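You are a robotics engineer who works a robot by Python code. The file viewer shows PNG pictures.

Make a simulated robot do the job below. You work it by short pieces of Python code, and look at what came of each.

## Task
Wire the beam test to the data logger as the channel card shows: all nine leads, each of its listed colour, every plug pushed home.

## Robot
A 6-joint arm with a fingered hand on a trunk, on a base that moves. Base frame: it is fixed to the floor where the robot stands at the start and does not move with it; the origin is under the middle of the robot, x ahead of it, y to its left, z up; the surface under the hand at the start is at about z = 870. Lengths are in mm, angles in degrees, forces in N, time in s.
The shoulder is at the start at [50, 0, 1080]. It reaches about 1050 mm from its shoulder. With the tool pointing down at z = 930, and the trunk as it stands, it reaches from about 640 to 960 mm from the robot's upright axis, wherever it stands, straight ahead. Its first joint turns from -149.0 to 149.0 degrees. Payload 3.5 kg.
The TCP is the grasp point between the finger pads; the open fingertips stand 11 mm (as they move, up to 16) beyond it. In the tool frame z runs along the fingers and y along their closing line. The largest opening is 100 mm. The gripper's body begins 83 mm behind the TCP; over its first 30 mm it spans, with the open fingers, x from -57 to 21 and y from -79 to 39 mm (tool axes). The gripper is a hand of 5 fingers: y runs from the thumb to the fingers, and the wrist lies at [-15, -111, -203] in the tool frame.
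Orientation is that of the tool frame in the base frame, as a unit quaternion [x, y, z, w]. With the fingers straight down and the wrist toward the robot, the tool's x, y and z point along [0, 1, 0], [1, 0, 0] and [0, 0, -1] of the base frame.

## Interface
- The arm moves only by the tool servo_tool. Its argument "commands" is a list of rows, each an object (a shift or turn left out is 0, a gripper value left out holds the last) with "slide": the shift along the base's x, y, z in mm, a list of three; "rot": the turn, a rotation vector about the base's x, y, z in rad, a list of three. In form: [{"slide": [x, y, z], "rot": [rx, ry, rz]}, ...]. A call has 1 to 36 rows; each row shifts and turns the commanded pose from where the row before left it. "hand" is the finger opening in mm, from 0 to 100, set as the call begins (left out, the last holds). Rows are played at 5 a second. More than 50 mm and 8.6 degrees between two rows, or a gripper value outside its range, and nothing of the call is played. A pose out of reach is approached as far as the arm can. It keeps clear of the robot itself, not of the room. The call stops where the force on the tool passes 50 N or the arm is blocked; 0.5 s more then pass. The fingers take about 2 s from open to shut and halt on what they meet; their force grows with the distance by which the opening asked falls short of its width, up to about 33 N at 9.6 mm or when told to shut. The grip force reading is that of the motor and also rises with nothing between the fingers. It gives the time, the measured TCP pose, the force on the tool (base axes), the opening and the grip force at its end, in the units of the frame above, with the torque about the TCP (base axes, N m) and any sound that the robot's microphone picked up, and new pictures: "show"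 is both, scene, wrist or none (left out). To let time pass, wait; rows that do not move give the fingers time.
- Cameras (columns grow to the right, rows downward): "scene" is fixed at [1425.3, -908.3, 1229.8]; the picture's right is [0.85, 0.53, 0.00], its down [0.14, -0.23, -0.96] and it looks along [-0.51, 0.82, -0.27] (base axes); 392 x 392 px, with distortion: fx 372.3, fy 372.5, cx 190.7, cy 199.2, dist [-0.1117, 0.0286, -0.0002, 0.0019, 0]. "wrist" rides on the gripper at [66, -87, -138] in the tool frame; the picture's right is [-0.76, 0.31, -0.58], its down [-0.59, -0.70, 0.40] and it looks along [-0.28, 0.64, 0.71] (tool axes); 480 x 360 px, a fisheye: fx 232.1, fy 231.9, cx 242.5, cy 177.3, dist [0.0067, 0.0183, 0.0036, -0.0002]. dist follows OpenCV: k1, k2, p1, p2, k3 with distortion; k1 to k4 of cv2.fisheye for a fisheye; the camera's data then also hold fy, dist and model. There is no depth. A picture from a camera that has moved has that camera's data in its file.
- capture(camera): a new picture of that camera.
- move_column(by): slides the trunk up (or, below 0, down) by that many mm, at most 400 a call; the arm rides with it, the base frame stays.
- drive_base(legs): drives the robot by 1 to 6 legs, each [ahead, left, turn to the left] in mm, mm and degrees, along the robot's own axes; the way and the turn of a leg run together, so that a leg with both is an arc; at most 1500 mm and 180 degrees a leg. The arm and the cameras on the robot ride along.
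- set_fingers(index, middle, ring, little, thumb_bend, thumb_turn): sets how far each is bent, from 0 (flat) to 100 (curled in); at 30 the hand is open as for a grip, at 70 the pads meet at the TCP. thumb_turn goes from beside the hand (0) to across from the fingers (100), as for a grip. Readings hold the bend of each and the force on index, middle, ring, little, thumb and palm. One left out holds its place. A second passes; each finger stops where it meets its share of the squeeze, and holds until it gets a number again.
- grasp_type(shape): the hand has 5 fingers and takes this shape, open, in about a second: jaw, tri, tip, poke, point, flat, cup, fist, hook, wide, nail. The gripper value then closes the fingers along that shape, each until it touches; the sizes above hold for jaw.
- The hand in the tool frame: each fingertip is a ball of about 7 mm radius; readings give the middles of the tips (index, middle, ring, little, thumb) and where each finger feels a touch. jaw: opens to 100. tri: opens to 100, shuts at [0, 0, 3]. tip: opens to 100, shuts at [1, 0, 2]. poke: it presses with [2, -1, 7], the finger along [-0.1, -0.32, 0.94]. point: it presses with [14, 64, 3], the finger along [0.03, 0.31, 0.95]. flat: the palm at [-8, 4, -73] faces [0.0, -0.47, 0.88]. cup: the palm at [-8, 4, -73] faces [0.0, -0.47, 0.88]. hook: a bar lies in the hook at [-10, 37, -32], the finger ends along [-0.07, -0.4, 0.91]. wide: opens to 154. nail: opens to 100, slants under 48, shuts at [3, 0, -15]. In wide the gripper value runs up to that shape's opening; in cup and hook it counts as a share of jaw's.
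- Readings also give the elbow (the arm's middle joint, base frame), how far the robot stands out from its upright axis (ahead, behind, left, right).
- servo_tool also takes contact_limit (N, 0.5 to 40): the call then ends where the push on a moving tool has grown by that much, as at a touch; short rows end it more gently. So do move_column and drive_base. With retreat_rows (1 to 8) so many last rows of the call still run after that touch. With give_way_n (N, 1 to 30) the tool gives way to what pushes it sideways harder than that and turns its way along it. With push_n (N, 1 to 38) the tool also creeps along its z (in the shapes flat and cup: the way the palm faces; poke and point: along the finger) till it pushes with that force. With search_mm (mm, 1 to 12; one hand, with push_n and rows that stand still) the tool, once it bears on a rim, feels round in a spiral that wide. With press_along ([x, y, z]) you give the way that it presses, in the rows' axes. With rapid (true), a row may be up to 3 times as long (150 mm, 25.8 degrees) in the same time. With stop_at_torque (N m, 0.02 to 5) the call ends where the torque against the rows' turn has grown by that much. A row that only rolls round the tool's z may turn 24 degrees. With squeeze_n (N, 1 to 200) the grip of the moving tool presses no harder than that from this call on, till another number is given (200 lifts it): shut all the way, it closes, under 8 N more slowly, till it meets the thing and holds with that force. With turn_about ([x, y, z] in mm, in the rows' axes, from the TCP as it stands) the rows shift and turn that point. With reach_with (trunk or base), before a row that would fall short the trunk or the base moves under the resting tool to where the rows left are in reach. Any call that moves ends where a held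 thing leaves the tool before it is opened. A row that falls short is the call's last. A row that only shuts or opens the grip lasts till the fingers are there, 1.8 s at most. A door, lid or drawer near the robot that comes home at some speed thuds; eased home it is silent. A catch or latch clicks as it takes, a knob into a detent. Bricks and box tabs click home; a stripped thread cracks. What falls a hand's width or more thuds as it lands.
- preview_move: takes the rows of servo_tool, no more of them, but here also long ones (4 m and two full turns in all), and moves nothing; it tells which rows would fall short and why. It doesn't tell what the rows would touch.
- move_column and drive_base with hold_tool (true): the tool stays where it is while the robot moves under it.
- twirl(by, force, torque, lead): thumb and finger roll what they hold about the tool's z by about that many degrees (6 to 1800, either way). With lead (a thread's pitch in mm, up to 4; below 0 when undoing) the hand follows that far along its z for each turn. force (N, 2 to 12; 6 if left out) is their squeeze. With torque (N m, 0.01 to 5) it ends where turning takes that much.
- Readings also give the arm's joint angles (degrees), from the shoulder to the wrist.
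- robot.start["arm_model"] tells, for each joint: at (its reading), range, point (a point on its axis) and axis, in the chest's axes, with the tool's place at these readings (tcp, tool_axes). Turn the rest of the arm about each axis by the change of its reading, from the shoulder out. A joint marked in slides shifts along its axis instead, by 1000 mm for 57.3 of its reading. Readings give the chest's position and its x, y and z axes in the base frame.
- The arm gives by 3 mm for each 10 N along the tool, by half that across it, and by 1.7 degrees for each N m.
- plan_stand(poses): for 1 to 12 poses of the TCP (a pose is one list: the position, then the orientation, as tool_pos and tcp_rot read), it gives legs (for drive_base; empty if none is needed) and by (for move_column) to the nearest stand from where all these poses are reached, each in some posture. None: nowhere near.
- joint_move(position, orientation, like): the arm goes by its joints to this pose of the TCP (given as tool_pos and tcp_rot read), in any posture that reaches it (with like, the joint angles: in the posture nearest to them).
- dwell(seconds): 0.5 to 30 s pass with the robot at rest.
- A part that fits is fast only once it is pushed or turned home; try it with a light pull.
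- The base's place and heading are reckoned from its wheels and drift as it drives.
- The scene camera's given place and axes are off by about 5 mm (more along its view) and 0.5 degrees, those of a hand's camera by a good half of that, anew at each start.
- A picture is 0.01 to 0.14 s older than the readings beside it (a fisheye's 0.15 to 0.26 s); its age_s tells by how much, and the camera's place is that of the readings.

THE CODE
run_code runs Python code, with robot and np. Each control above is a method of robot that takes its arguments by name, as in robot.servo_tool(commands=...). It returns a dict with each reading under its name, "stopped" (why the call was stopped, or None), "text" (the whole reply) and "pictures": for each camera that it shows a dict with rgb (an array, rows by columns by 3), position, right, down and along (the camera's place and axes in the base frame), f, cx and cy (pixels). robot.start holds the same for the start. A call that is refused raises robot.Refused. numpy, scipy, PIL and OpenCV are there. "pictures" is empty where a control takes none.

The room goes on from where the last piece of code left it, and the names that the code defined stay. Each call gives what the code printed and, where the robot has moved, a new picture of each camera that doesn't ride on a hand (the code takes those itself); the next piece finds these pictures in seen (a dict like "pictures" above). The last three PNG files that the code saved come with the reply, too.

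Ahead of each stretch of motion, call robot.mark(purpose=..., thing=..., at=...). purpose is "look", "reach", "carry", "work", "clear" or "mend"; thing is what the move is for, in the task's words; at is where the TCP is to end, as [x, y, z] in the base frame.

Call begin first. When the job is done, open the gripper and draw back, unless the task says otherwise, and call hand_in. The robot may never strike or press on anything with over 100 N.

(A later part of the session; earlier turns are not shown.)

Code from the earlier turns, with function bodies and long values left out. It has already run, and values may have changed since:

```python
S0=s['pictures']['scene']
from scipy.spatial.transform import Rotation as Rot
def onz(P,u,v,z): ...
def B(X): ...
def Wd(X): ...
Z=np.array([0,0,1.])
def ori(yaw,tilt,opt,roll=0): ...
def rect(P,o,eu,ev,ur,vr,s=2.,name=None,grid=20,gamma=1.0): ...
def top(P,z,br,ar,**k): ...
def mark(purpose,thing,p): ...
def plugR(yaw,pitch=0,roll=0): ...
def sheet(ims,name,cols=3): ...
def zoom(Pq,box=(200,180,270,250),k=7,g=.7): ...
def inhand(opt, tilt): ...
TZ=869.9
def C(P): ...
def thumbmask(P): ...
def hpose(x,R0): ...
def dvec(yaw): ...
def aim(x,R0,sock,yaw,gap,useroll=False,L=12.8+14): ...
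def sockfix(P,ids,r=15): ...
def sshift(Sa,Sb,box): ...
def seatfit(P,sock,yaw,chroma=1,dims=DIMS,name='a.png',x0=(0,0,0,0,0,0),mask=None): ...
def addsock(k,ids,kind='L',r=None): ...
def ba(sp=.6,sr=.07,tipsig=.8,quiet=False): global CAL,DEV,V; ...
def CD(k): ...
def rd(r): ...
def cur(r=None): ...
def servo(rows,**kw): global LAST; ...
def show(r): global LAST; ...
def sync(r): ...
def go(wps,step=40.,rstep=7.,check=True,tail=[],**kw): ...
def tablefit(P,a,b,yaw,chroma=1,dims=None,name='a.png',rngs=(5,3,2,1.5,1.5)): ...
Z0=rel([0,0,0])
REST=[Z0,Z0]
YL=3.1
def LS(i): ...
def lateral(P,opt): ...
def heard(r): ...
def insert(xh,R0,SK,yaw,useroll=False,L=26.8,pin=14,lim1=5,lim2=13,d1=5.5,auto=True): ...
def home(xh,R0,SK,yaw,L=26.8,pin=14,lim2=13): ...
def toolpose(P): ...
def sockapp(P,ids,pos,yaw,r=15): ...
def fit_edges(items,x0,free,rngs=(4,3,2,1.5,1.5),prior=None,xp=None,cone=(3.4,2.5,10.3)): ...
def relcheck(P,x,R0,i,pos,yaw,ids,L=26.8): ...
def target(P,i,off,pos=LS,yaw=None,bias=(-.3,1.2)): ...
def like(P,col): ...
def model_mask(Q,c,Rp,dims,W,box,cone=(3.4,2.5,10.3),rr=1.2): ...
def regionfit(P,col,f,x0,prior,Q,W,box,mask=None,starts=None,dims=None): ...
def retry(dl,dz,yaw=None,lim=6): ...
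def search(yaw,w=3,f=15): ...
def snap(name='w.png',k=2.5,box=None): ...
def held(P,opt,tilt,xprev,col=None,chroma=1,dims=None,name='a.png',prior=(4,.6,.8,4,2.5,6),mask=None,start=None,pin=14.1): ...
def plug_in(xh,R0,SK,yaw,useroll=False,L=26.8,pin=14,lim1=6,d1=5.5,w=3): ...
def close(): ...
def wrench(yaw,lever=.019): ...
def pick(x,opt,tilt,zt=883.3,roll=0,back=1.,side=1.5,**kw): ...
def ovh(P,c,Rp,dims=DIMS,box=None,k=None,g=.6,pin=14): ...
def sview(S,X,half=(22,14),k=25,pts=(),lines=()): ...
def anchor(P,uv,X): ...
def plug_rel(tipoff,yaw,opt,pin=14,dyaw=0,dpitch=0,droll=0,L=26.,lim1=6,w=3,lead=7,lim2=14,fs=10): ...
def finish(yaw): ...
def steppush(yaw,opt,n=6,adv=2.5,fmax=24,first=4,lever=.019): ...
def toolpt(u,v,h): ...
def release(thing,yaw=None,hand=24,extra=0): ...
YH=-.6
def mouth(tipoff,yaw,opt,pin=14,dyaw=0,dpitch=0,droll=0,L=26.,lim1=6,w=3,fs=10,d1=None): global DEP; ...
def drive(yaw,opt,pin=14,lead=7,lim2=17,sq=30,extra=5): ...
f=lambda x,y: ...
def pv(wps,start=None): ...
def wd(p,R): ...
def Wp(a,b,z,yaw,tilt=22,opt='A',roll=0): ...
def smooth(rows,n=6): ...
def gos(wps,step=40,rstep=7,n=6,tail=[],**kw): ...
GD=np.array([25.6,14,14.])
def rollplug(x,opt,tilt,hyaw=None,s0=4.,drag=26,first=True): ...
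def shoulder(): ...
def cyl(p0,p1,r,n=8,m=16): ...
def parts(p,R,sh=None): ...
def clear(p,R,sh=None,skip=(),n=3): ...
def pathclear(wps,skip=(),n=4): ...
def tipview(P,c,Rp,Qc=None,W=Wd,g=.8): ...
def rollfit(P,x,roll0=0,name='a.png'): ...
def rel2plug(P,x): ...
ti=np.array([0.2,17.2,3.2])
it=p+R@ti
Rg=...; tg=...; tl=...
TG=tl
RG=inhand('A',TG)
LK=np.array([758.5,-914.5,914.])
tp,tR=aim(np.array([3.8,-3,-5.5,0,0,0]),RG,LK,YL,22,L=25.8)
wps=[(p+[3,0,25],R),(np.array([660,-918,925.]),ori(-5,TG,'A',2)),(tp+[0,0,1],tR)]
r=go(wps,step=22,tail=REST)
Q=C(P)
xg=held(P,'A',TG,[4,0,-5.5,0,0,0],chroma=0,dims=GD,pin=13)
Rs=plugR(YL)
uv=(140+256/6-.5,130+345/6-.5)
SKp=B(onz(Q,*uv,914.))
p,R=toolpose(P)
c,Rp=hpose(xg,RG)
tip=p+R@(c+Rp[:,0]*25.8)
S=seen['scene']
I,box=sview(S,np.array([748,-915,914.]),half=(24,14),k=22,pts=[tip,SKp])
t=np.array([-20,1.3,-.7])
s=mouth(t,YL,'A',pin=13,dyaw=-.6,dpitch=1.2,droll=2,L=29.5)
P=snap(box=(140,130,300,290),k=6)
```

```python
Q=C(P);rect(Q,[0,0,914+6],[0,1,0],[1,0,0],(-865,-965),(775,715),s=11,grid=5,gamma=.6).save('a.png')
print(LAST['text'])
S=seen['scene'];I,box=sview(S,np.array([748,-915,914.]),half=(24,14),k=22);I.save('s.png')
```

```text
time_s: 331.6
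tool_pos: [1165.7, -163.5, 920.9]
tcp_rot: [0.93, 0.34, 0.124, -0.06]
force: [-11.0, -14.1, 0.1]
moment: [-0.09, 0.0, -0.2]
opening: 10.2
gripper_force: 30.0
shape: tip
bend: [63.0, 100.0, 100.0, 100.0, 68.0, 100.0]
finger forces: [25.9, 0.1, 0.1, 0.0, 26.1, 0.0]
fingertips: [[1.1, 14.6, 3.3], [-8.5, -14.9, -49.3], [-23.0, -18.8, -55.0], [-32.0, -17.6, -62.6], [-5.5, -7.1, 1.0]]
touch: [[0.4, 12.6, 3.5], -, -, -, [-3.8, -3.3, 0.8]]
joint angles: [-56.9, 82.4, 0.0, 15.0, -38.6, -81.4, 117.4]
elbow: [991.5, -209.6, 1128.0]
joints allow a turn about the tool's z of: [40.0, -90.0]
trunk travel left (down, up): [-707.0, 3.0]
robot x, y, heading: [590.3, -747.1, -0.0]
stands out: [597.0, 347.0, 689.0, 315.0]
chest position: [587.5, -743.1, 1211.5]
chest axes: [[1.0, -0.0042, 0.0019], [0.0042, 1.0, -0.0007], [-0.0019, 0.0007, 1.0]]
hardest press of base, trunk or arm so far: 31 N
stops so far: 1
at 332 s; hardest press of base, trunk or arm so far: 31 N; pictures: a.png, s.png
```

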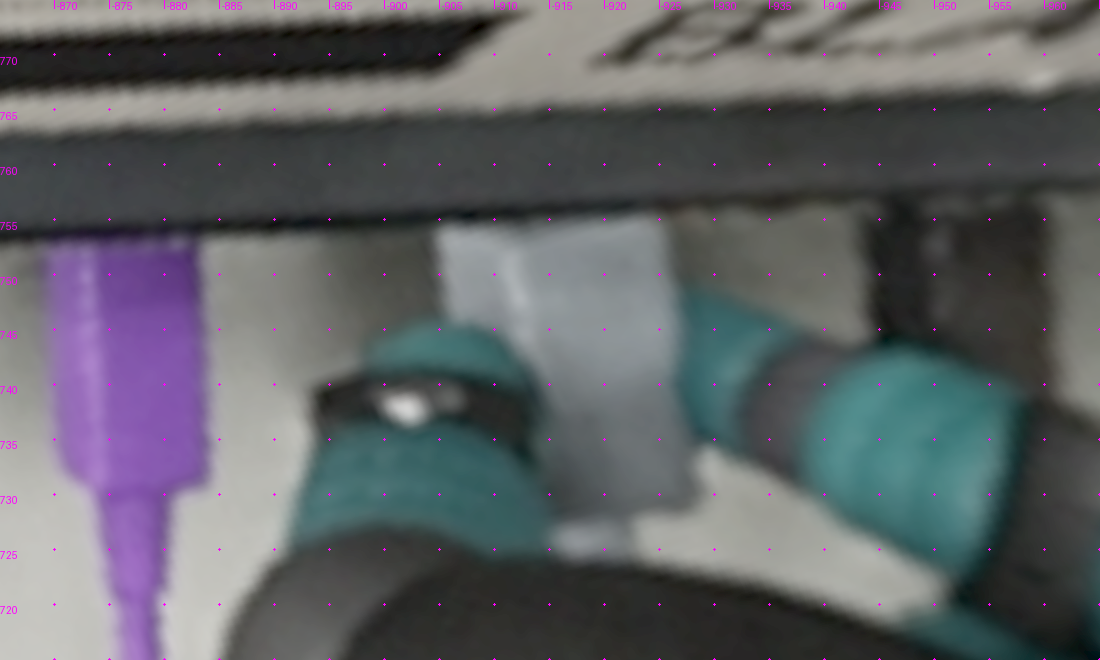

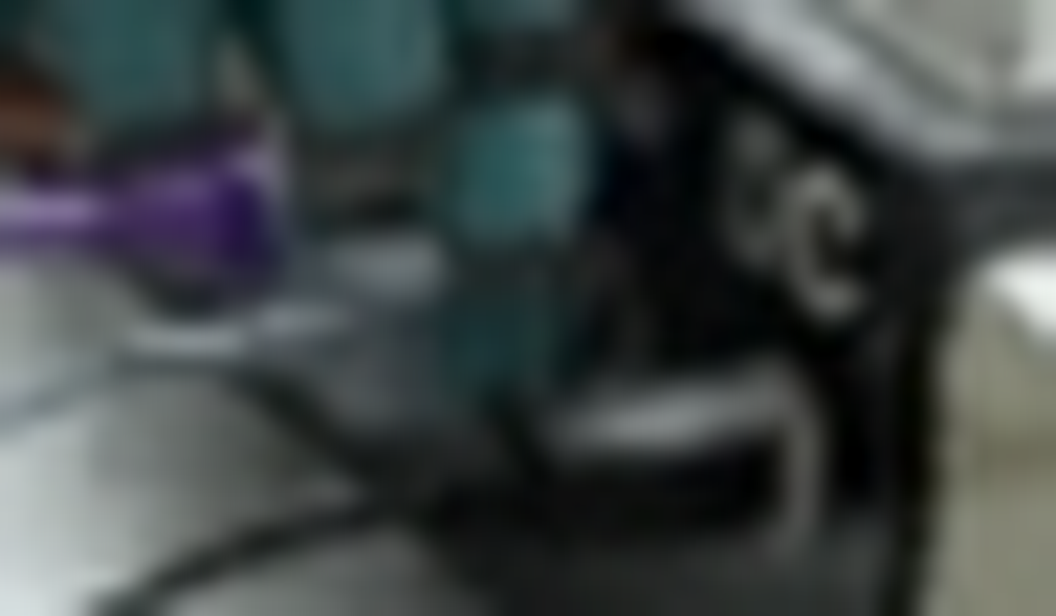

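```python
r=steppush(YL,'A',n=4,adv=2.2,fmax=26,first=1.5,lever=.016)
P=snap(box=(140,130,300,290),k=6);Q=C(P);rect(Q,[0,0,914+6],[0,1,0],[1,0,0],(-865,-965),(775,715),s=11,grid=5,gamma=.6).save('a.png');show(r)
```

```text
0 adv 1.5 dyaw -4.0 dl 1.0 dz -0.0 F [-16.6  -4.1   0.2] Mpin [-0.03, -0.03, -0.12] [] [0.1, 11.5, 2.9] [-5.5, -1.7, 0.3]
1 adv 3.7 dyaw -3.0 dl 0.5 dz -0.2 F [-18.4  -2.5  -1.2] Mpin [-0.03, -0.06, -0.15] [] [-1.0, 13.4, 2.4] [-6.4, -1.4, -0.2]
2 adv 5.9 dyaw -3.0 dl 0.8 dz -0.5 F [-17.2  -3.3  -1.2] Mpin [-0.05, -0.08, -0.15] [] [-0.9, 13.3, 2.2] [-7.0, 0.4, -0.4]
3 adv 8.100000000000001 dyaw -3.0 dl 0.8 dz -0.7 F [-18.3  -3.5   0.9] Mpin [-0.05, -0.06, -0.11] ['heard: snap'] [-1.3, 13.3, 3.1] [-8.4, 0.3, -1.1]
pic 84
t 334.5 tcp [ 750.1 -911.5  920.4] F [-18.1  -4.5   0.9] open 11.4 ff [26.4, 0.0, 0.1, 0.0, 23.8, 0.0] ['heard: snap']
at 335 s; hardest press of base, trunk or arm so far: 31 N; pictures: scene, w.png, a.png
```

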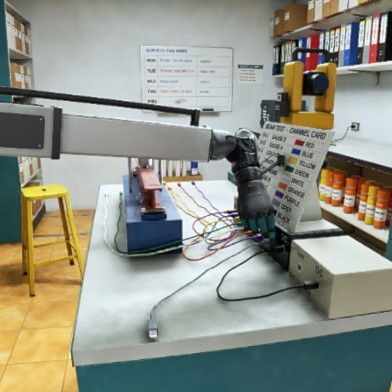

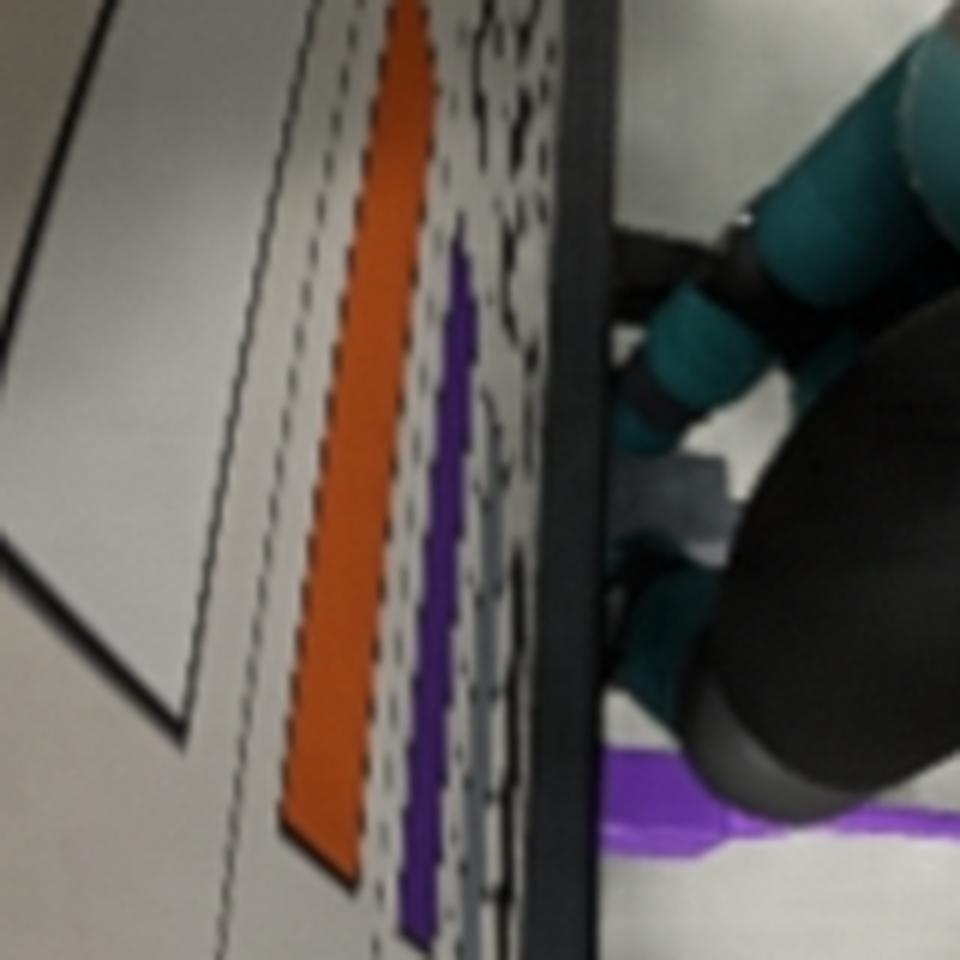

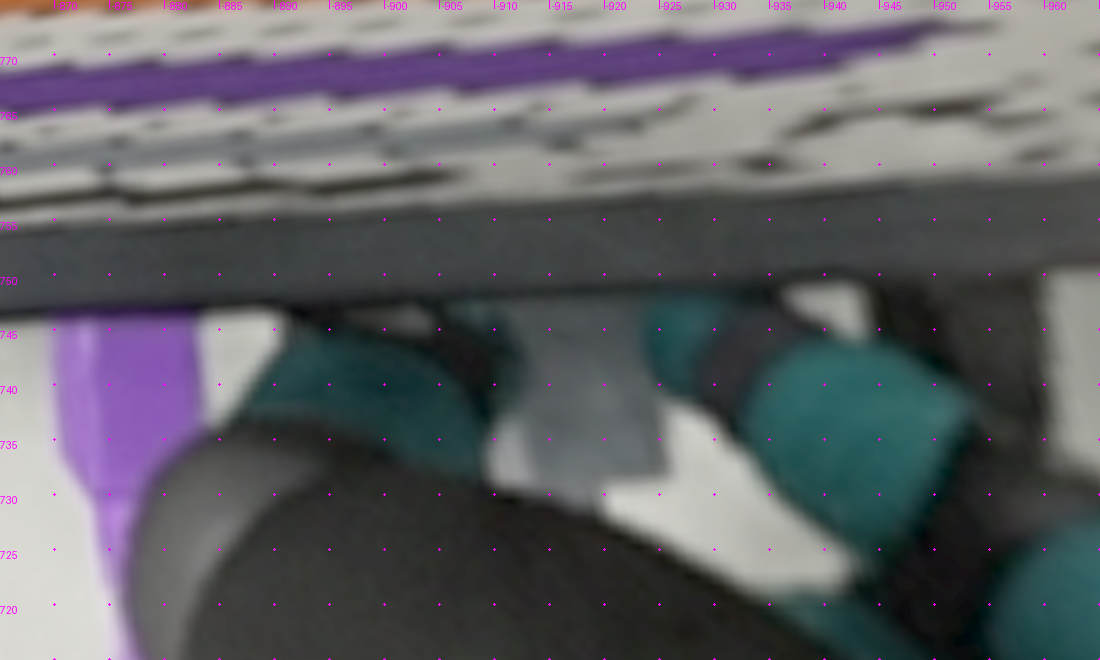

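```python
p,R=release('grey lead plug',YL,hand=27,extra=2)
S=robot.capture(camera='scene')['pictures']['scene']
zoom(S,(135,310,172,347),22,.8).save('s.png')
top(S,TZ+14,(-1060,-1170),(520,420),s=8,name='a.png',grid=10)
print(cur()[0],LAST['fingertips'][0],LAST['fingertips'][4])
```

```text
t 335.9 tcp [ 745.8 -910.   920.6] F [-2.5 -3.1  1.2] open 23.4 ff [0.0, 0.1, 0.1, 0.1, 4.8, 0.0] [] 
[ 745.8 -910.   920.6] [-0.1, 25.8, 5.3] [-3.1, -16.4, 1.3]
at 336 s; hardest press of base, trunk or arm so far: 31 N; pictures: scene, s.png, a.png
```

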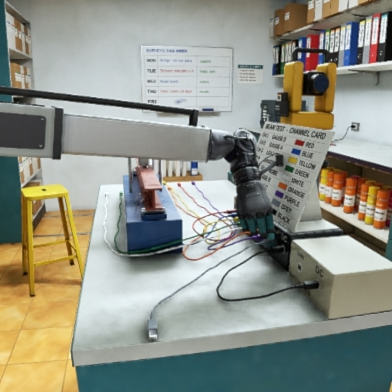

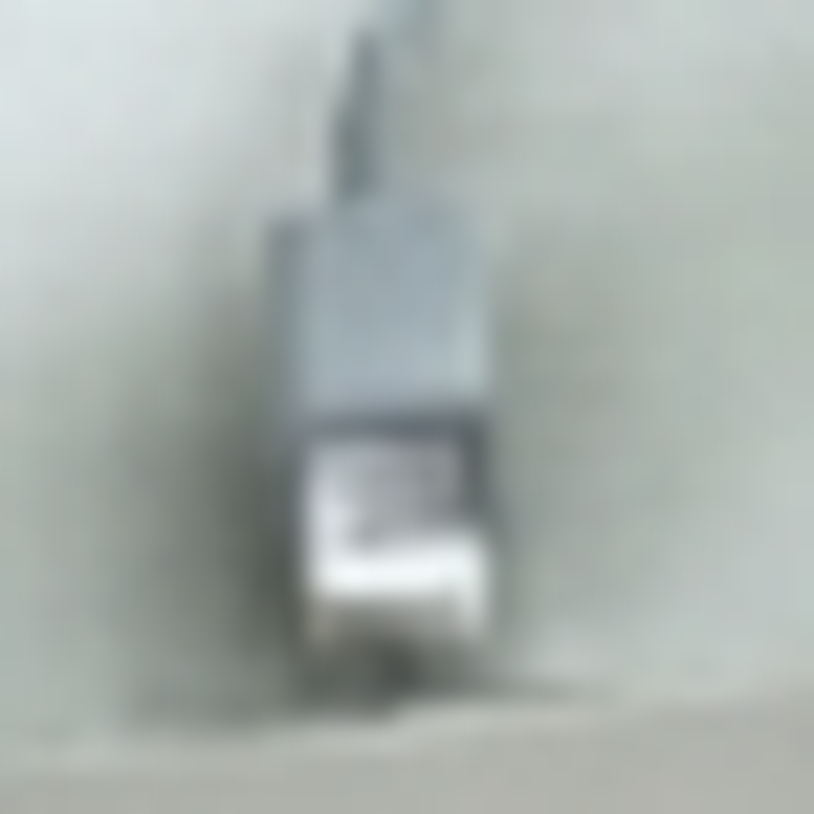

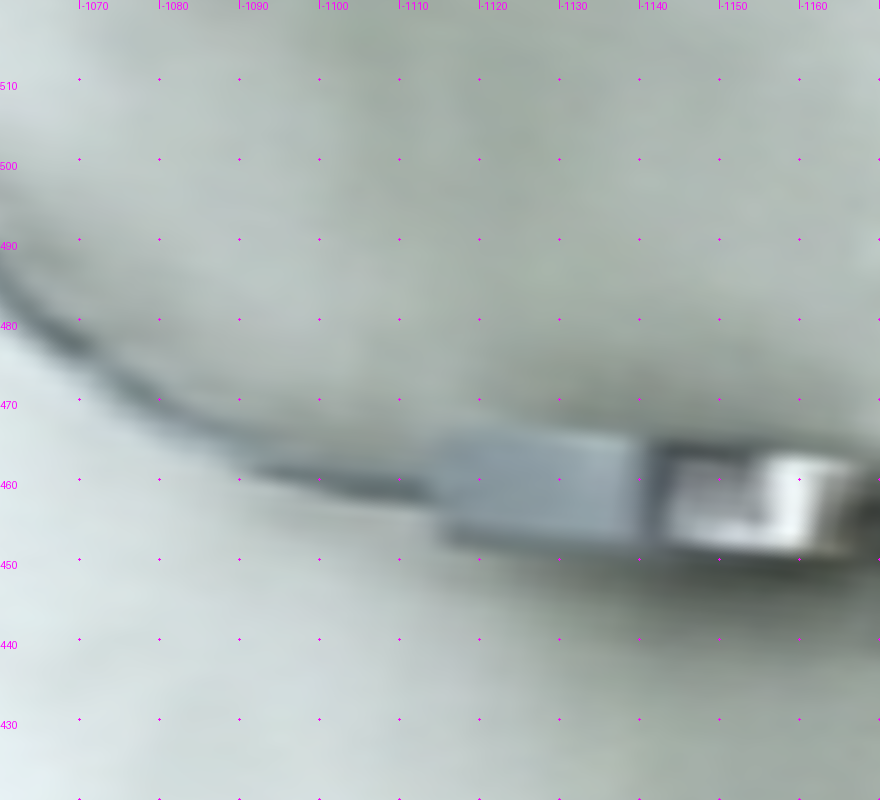

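```python
p,R=cur()
for tl,ro in ((22,0),(22,6),(15,6),(22,10)):
    Rg=ori(-94,tl,'A',ro)
    wps=[(p+[-25,-3,45],R),(np.array([620,-1010,1000.]),ori(-50,tl,'A',ro)),(np.array([462,-1100,925.]),Rg),(np.array([460,-1125,883.]),Rg)]
    print(tl,ro,pv(wps))
```

```text
22 0 ('would fall short: row 4, 5 (row 4: joint 5, 6 at its end (1 is at the shoulder); short by 27.0 mm and 7.0 degrees; another posture of the arm reaches the last pose; with reach_with the robot looks for a place from which the rows are in reach)\nfingertips at the last pose, as now bent (base frame): [[1085.0, -525.0, 878.0], [1102.0, -481.0, 915.0], [1094.0, -467.0, 915.0], [1085.0, -457.0, 920.0], [1115.0, -496.0, 879.0]]', 5)
22 6 ('would fall short: row 4, 5 (row 4: joint 6 at its end (1 is at the shoulder); short by 28.0 mm and 7.0 degrees; another posture of the arm reaches the last pose; with reach_with the robot looks for a place from which the rows are in reach)\nfingertips at the last pose, as now bent (base frame): [[1085.0, -525.0, 875.0], [1099.0, -483.0, 916.0], [1091.0, -469.0, 916.0], [1082.0, -460.0, 922.0], [1115.0, -496.0, 881.0]]', 5)
15 6 ('would fall short: row 4, 5 (row 4: joint 6 at its end (1 is at the shoulder); short by 6.0 mm and 2.0 degrees; no clear posture reaches the last pose from here; it does with the base 100.0 mm ahead and 0.0 to the left; it does with the tool turned by [-2.0, -15.0, 2.0] degrees about the base axes; with reach_with the robot looks for a place from which the rows are in reach)\nfingertips at the last pose, as now bent (base frame): [[1085.0, -525.0, 875.0], [1102.0, -487.0, 918.0], [1094.0, -473.0, 921.0], [1085.0, -464.0, 928.0], [1115.0, -495.0, 881.0]]', 5)
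22 10 ('would fall short: row 4, 5 (row 4: joint 6 at its end (1 is at the shoulder); short by 37.0 mm and 8.0 degrees; another posture of the arm reaches the last pose; with reach_with the robot looks for a place from which the rows are in reach)\nfingertips at the last pose, as now bent (base frame): [[1086.0, -524.0, 873.0], [1097.0, -485.0, 917.0], [1089.0, -470.0, 917.0], [1079.0, -462.0, 922.0], [1115.0, -495.0, 882.0]]', 5)
at 336 s; hardest press of base, trunk or arm so far: 31 N; pictures: scene
```

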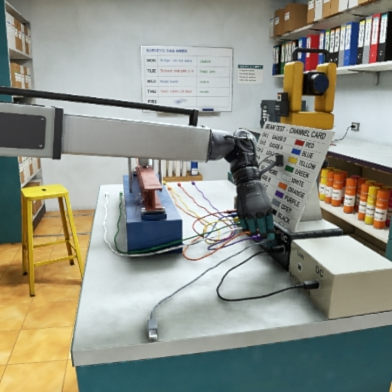

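```python
p,R=cur()
wps=[(p+[-8,-3,6],R),(p+[-28,-4,48],R),(np.array([590,-1030,990.]),ori(-58,22,'A'))]
print(pathclear(wps,skip=['table']))
mark('reach','grey lead other plug',wps[-1][0])
r=go(wps,step=36,rstep=8,hand=28)
assert not r['stopped']
r=robot.drive_base(legs=[[float(v) for v in Wd([0,200,0])[:2]]+[0]],hold_tool=True);sync(r);print(shoulder(),r['robot x, y, heading'],r['joint angles'])
Rg=ori(-94,22,'A')
print(pv([(np.array([462,-1100,925.]),Rg),(np.array([460,-1125,883.]),Rg)]))
```

```text
([15, 26, 37, 45, 54, 61, 65, 69, 74, 79, 85, 91, 97, 103, 110, 114, 117, 120, 123, 126], (15, 'palm', 'logger', 0))
t 338.2 tcp [  592.5 -1028.3   987.9] F [ 0.   0.6 -0.1] open 27.7 ff [0.1, 0.1, 0.0, 0.0, 0.1, 0.0] [] 
t 342.8 tcp [  592.4 -1029.2   987.6] F [-0.5 -0.4  0.5] open 27.7 ff [0.0, 0.0, 0.0, 0.1, 0.0, 0.0] [] 
[ -35.4 -777.6 1211.7] [456.1, -592.6, -0.2] [-33.5, 86.6, 0.0, 11.8, -39.5, -101.6, 142.7]
('every row is in reach\nfingertips at the last pose, as now bent (base frame): [[1088.0, -523.0, 880.0], [1100.0, -486.0, 910.0], [1092.0, -470.0, 913.0], [1085.0, -461.0, 917.0], [1121.0, -496.0, 881.0]]', 3)
at 343 s; hardest press of base, trunk or arm so far: 31 N; pictures: scene
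```

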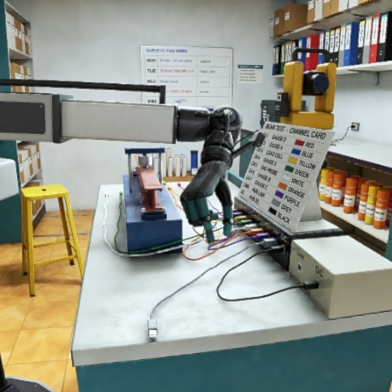

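```python
wps=[(np.array([490,-1085,945.]),ori(-88,22,'A')),(np.array([464,-1103,921.]),Rg)]
print(pathclear(wps,skip=['table'])[1],clear(np.array([460,-1125,883.]),Rg))
mark('reach','grey lead other plug',wps[-1][0])
r=go(wps,step=36,rstep=8,tail=REST);print(r['joint angles'])
P=snap();Q=C(P)
top(Q,TZ+7,(-1080,-1180),(500,420),s=9,name='b.png',grid=10)
```

```text
(108, 'arm', 'beam', 2) [(6, 'palm', 'table'), (95, 'flange', 'table'), (132, 'arm', 'beam')]
t 344.6 tcp [  464.2 -1102.2   922.5] F [0.4 0.6 0.7] open 27.8 ff [0.0, 0.1, 0.1, 0.1, 0.0, 0.0] [] 
[-21.9, 80.7, 0.0, 11.1, -30.2, -111.2, 166.9]
pic 85
at 345 s; hardest press of base, trunk or arm so far: 31 N; pictures: scene, w.png, b.png
```

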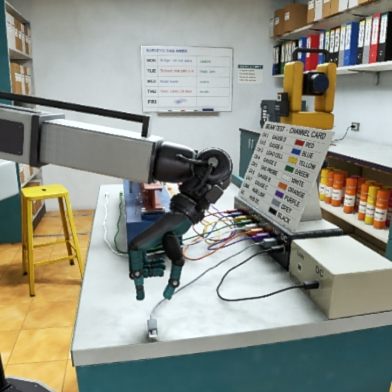

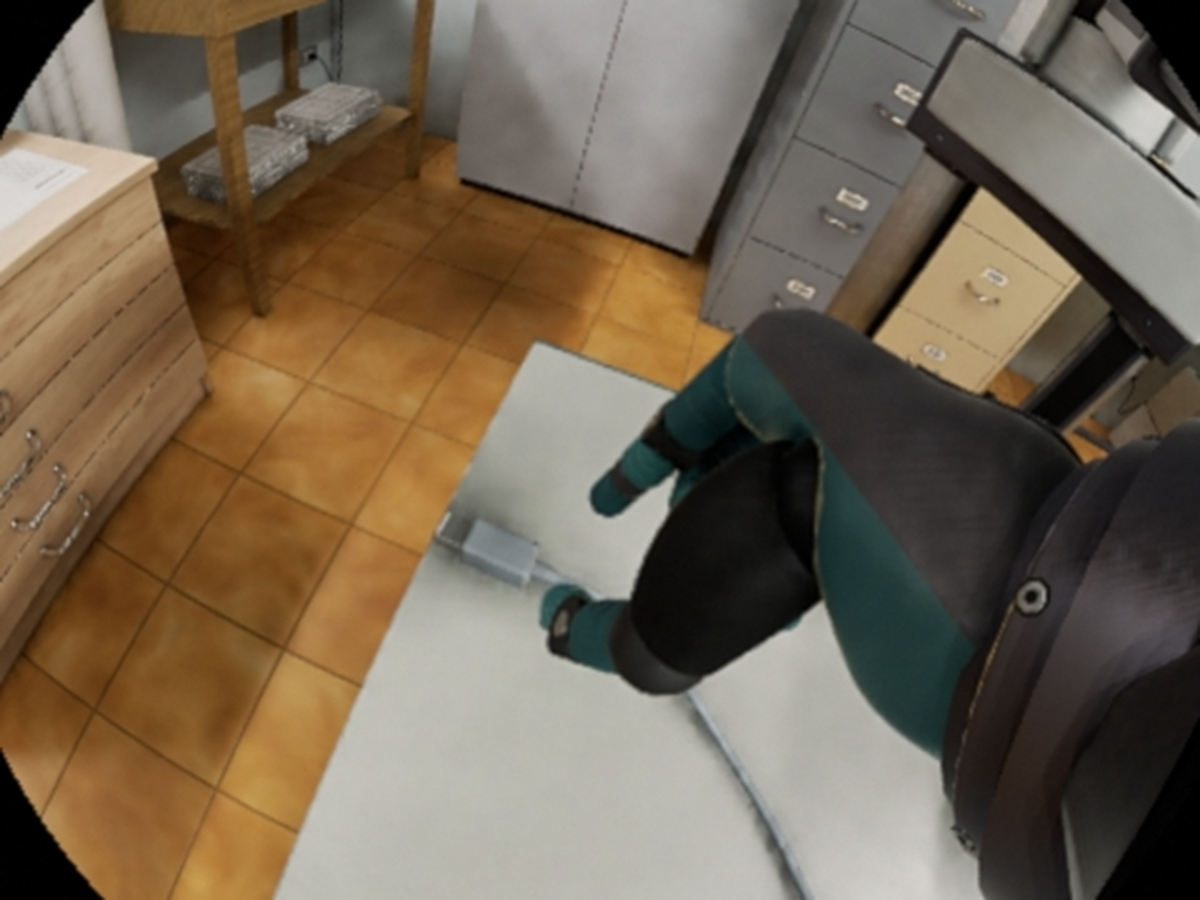

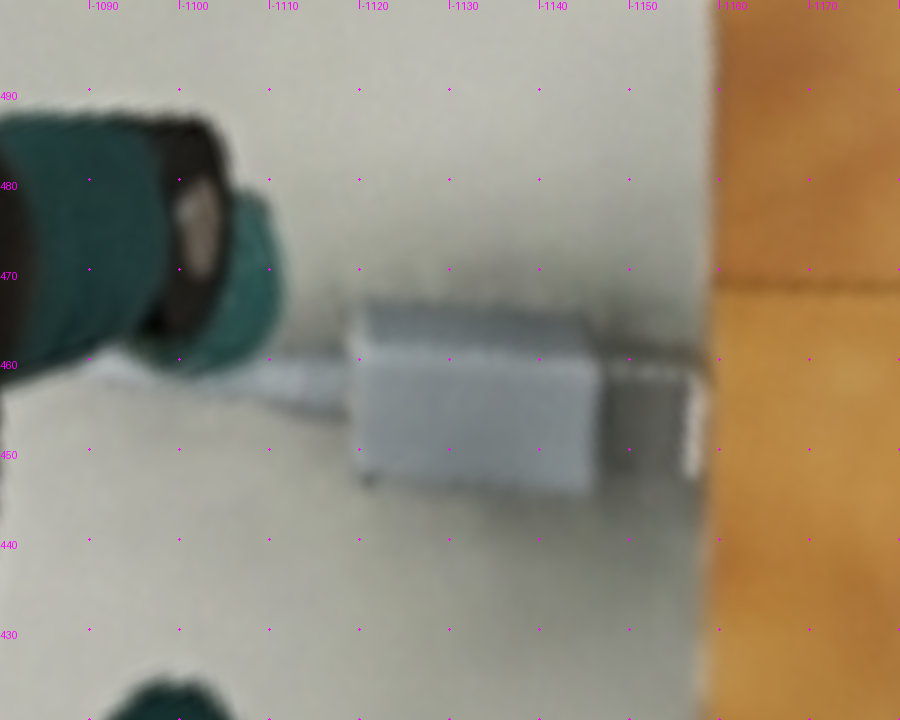

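```python
x=tablefit(P,456,-1132,-94,chroma=0,dims=GD,rngs=(2,1.5,1.2))
mark('reach','grey lead other plug',[x[0],x[1]+4,882.5])
r=pick(x,'A',22,zt=882.6,back=5,side=2)
p,R=cur();RG=inhand('A',22)
tp,tR=aim(np.array([5,-3,-5.8,0,0,0]),RG,np.array([753.,-1045,914]),YH,24,L=25.8);print(tp)
wps=[(p+[4,6,25],R),(np.array([540,-1105,950.]),ori(-62,22,'A')),(np.array([640,-1065,955.]),ori(-20,22,'A')),(tp+[-12,0,8],tR),(tp+[0,0,1],tR)];print(pathclear(wps,skip=['table'])[1])
mark('carry','grey lead other plug to hub LINK',tp)
r=go(wps,step=32,rstep=7,tail=REST)
P=snap(box=(140,130,300,290),k=6);Q=C(P);print(r['fingertips'][0],r['fingertips'][4],r.get('touch'))
xg=held(P,'A',22,[5,0,-5.8,0,0,0],chroma=0,dims=GD,pin=13)
```

```text
plug on bench [  456.3 -1132.2   -90.9] 0.27
t 346.1 tcp [  458.5 -1127.9   881.9] F [0.3 0.5 1.2] open 28.2 ff [0.0, 0.1, 0.0, 0.0, 1.4, 0.1] [] 
t 349.4 tcp [  458.8 -1128.4   882.5] F [-0.4  0.3  0.1] open 10.5 ff [18.2, 0.0, 0.1, 0.0, 19.1, 0.0] [] 
[1.4, 17.6, 3.6] [1.2, -7.8, 2.2] [[1.8, 13.1, 3.3], None, None, None, [0.0, -2.3, 3.7]]
[  698.2 -1041.4   919.8]
(49, 'palm', 'hub', 33)
t 353.1 tcp [  697.6 -1041.1   919.9] F [ 0.6 -0.3  0.4] open 10.1 ff [17.8, 0.1, 0.0, 0.1, 17.8, 0.0] [] 
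pic 86
[1.4, 17.6, 3.6] [1.5, -6.6, 3.0] [[2.5, 13.8, 4.0], None, None, None, [1.5, -2.1, 2.7]]
held [ 6.1 -6.1 -5.7 -1.4  0.3 -4.7  0.2] tip [31.9 -6.7 -5.6] 0.26
at 353 s; hardest press of base, trunk or arm so far: 31 N; pictures: scene, w.png, a.png
```

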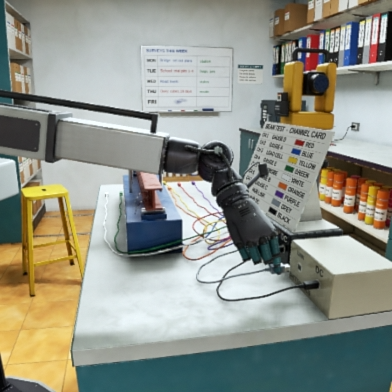

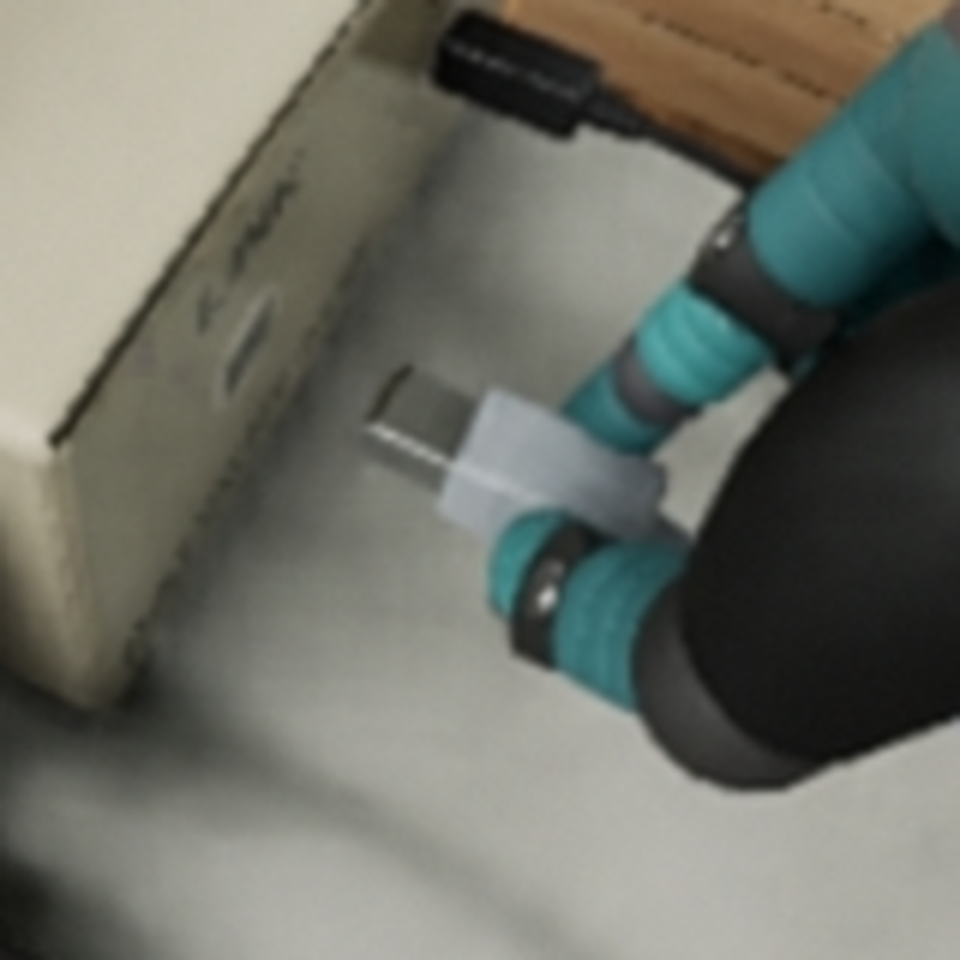

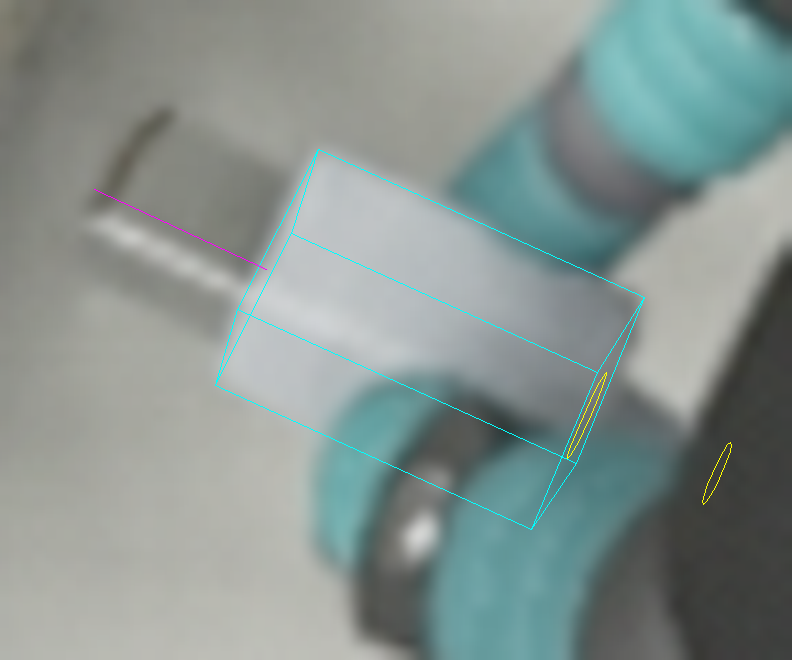

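```python
Rs=plugR(YH)
rect(Q,[0,0,914],[0,1,0],[1,0,0],(-1005,-1095),(770,710),s=12,grid=5,gamma=.8).save('a.png')
uv=(140+246/6-.5,130+355/6-.5);SKp=B(onz(Q,*uv,914.));print(SKp)
p,R=toolpose(P);c,Rp=hpose(xg,RG);tip=p+R@(c+Rp[:,0]*25.8);print('tip',tip,Rot.from_matrix(Rs.T@R@Rp).as_euler('ZYX',degrees=True))
S=seen['scene'];I,box=sview(S,np.array([742,-1046,914.]),half=(24,14),k=22,pts=[tip,SKp]);I.save('s.png');print(box)
```

```text
[  750.3 -1048.4   914. ]
tip [  730.2 -1047.9   914.9] [-1.1 -0.2 -4.6]
(np.int64(272), np.int64(254), np.int64(320), np.int64(282))
at 353 s; hardest press of base, trunk or arm so far: 31 N; pictures: a.png, s.png
```

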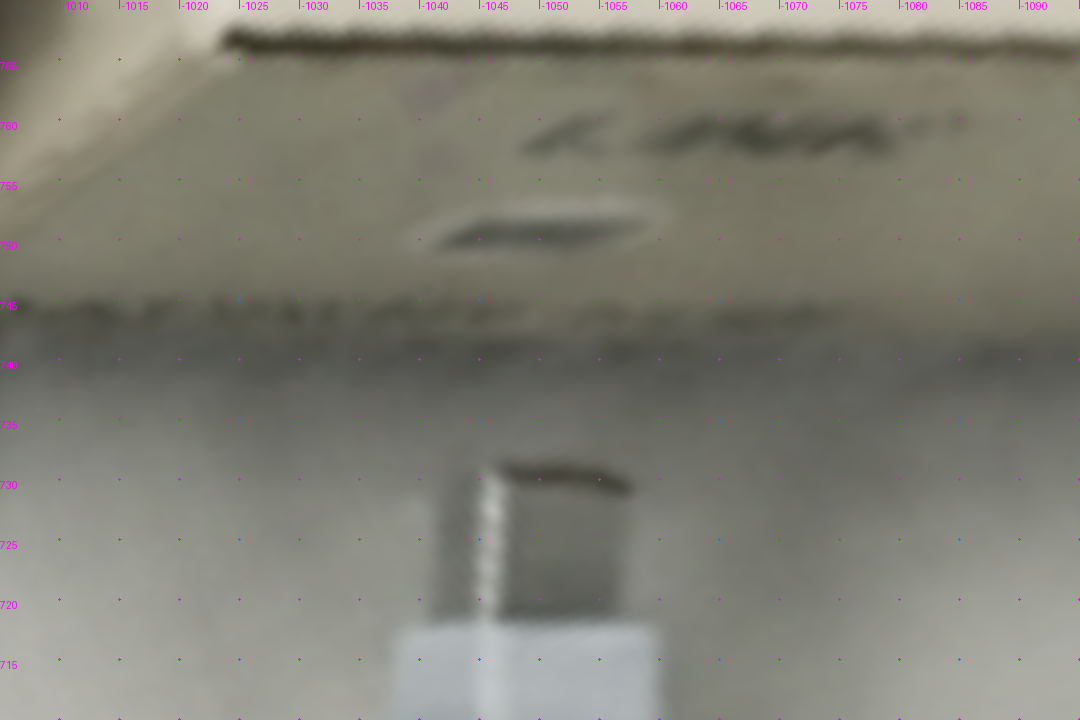

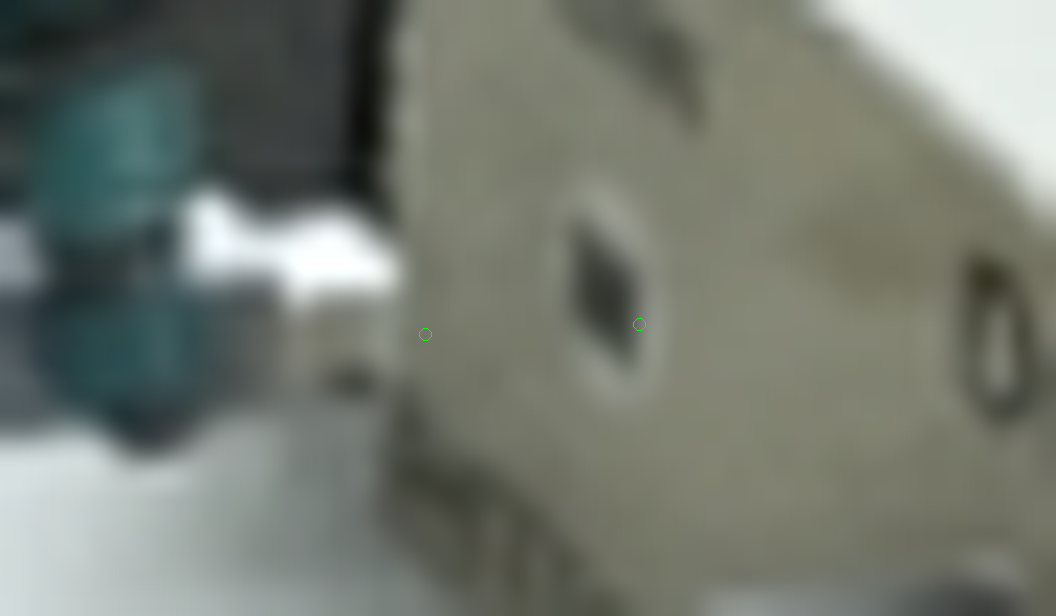

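```python
t=np.array([-20.2,.9,.6])
mark('work','grey lead other plug into hub LINK',cur()[0]+dvec(YH)*33)
s=mouth(t,YH,'A',pin=13,dyaw=1.1,dpitch=0,droll=3.5,L=32);print(s)
if s=='in':
    ok=drive(YH,'A',pin=13,lead=11,lim2=19,extra=7)
    if not ok: r=steppush(YH,'A',n=4,adv=2.2,fmax=26,first=1.5,lever=.018)
P=snap(box=(140,130,300,290),k=6);Q=C(P);rect(Q,[0,0,920],[0,1,0],[1,0,0],(-1020,-1140),(770,710),s=9,grid=5,gamma=.8).save('a.png')
```

```text
t 355.7 tcp [  720.1 -1044.2   918.8] F [-2.2 -0.9  0. ] open 10.3 ff [18.4, 0.0, 0.1, 0.1, 18.4, 0.0] [] STOP: stopped in row 10: the force on the tool changed by as much as was asked; the commanded po
depth 2.0 side [-0.8 -1. ]
t 359.9 tcp [  729.3 -1044.6   920.1] F [-7.7  0.1  0. ] open 10.7 ff [18.3, 0.0, 0.1, 0.0, 18.6, 0.1] [] STOP: stopped in row 2: it sank and bears again, or is held from two sides; the commanded pose i
['hardest press of base, trunk or arm so far: 31 N', 'stops so far: 1', 'stopped in row 2: it sank and bears again, or is held from two sides; the commanded pose is now the measured one']
after search 11.2 side [-1.1  0.3]
in
t 361.6 tcp [  736.9 -1043.1   921.3] F [-12.4   1.8  -0.6] open 9.5 ff [26.2, 0.1, 0.0, 0.0, 28.8, 0.0] ['heard: snap'] 
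depth 18.4 [[-12.46, 1.63, -0.6], [0.01, 0.01, 0.05], [0.0, -0.05, 0.02]] [-0.2, 12.8, 3.1] [-2.3, -2.0, 3.7]
snap; pressing 12.5
pic 87
at 362 s; hardest press of base, trunk or arm so far: 31 N; pictures: scene, w.png, a.png
```

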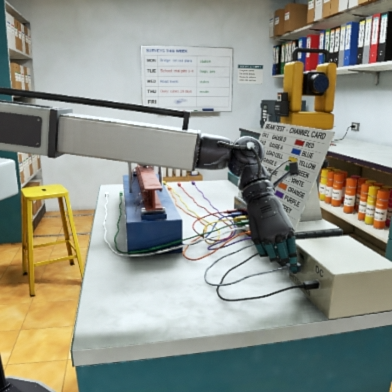

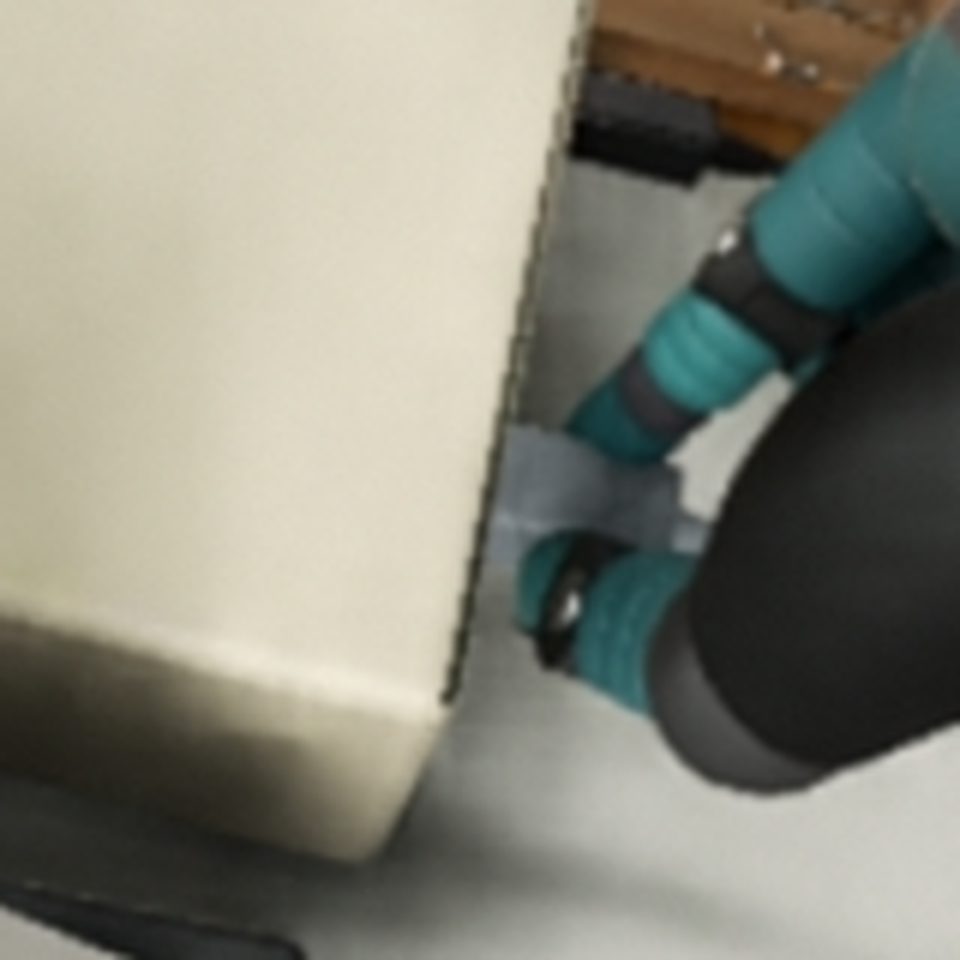

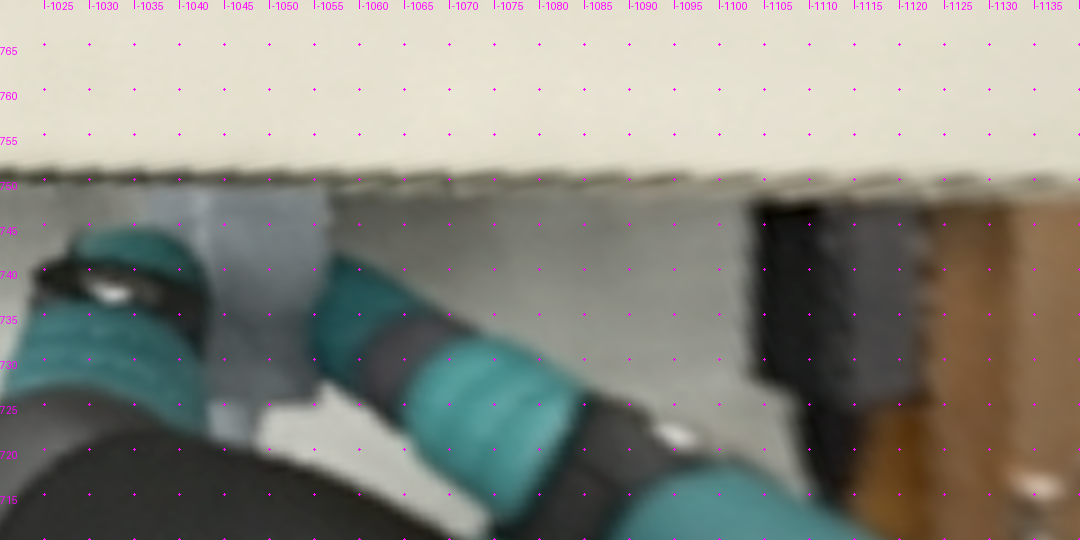

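```python
p,R=release('grey lead other plug',YH,hand=27,extra=1)
wps=[(p+[-10,0,8],R),(p+[-35,0,55],R),(np.array([600,-1048,1080.]),ori(30,22,'A')),(np.array([500,-1048,1150.]),ori(65,22,'A'))]
print(pathclear(wps,skip=['table'])[1])
mark('clear','grey lead other plug',wps[-1][0])
r=go(wps,step=40,rstep=8,tail=[Z0],hand=26)
S=robot.capture(camera='scene')['pictures']['scene']
for uv in [(30,295),(84,279),(24,276),(70,262)]: print('stool',B(onz(S,*uv,0)))
print('beam',sshift(S0,S,(132,172,168,218)),'rig',sshift(S0,S,(124,218,184,244)),'hub',sshift(S0,S,(330,255,390,318)),'card',sshift(S0,S,(262,128,330,200)))
sheet([zoom(s_,(100,135,330,330),3,1) for s_ in (S0,S)],'s.png',2)
P=snap()
```

```text
t 362.9 tcp [  737.4 -1043.4   919.3] F [-0.6 -0.4  1. ] open 29.2 ff [0.1, 0.0, 0.0, 0.0, 0.1, 0.1] [] 
(19, 'palm', 'hub', 0)
t 365.9 tcp [  500.  -1047.2  1150.8] F [-0.1  0.1  0.1] open 24.6 ff [0.0, 0.0, 0.0, 0.0, 0.1, 0.0] [] 
stool [-203.2  612.3    0. ]
stool [131.4 783.9   0. ]
stool [-304.3  897.6    0. ]
stool [   1.5 1087.     0. ]
beam ([0.05000000074505806, -0.029999999329447746], 0.989) rig ([-0.1599999964237213, -0.05999999865889549], 0.968) hub ([-0.029999999329447746, -0.029999999329447746], 0.998) card ([0.5899999737739563, 0.019999999552965164], 0.966)
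pic 88
at 366 s; hardest press of base, trunk or arm so far: 31 N; pictures: scene, s.png, w.png
```

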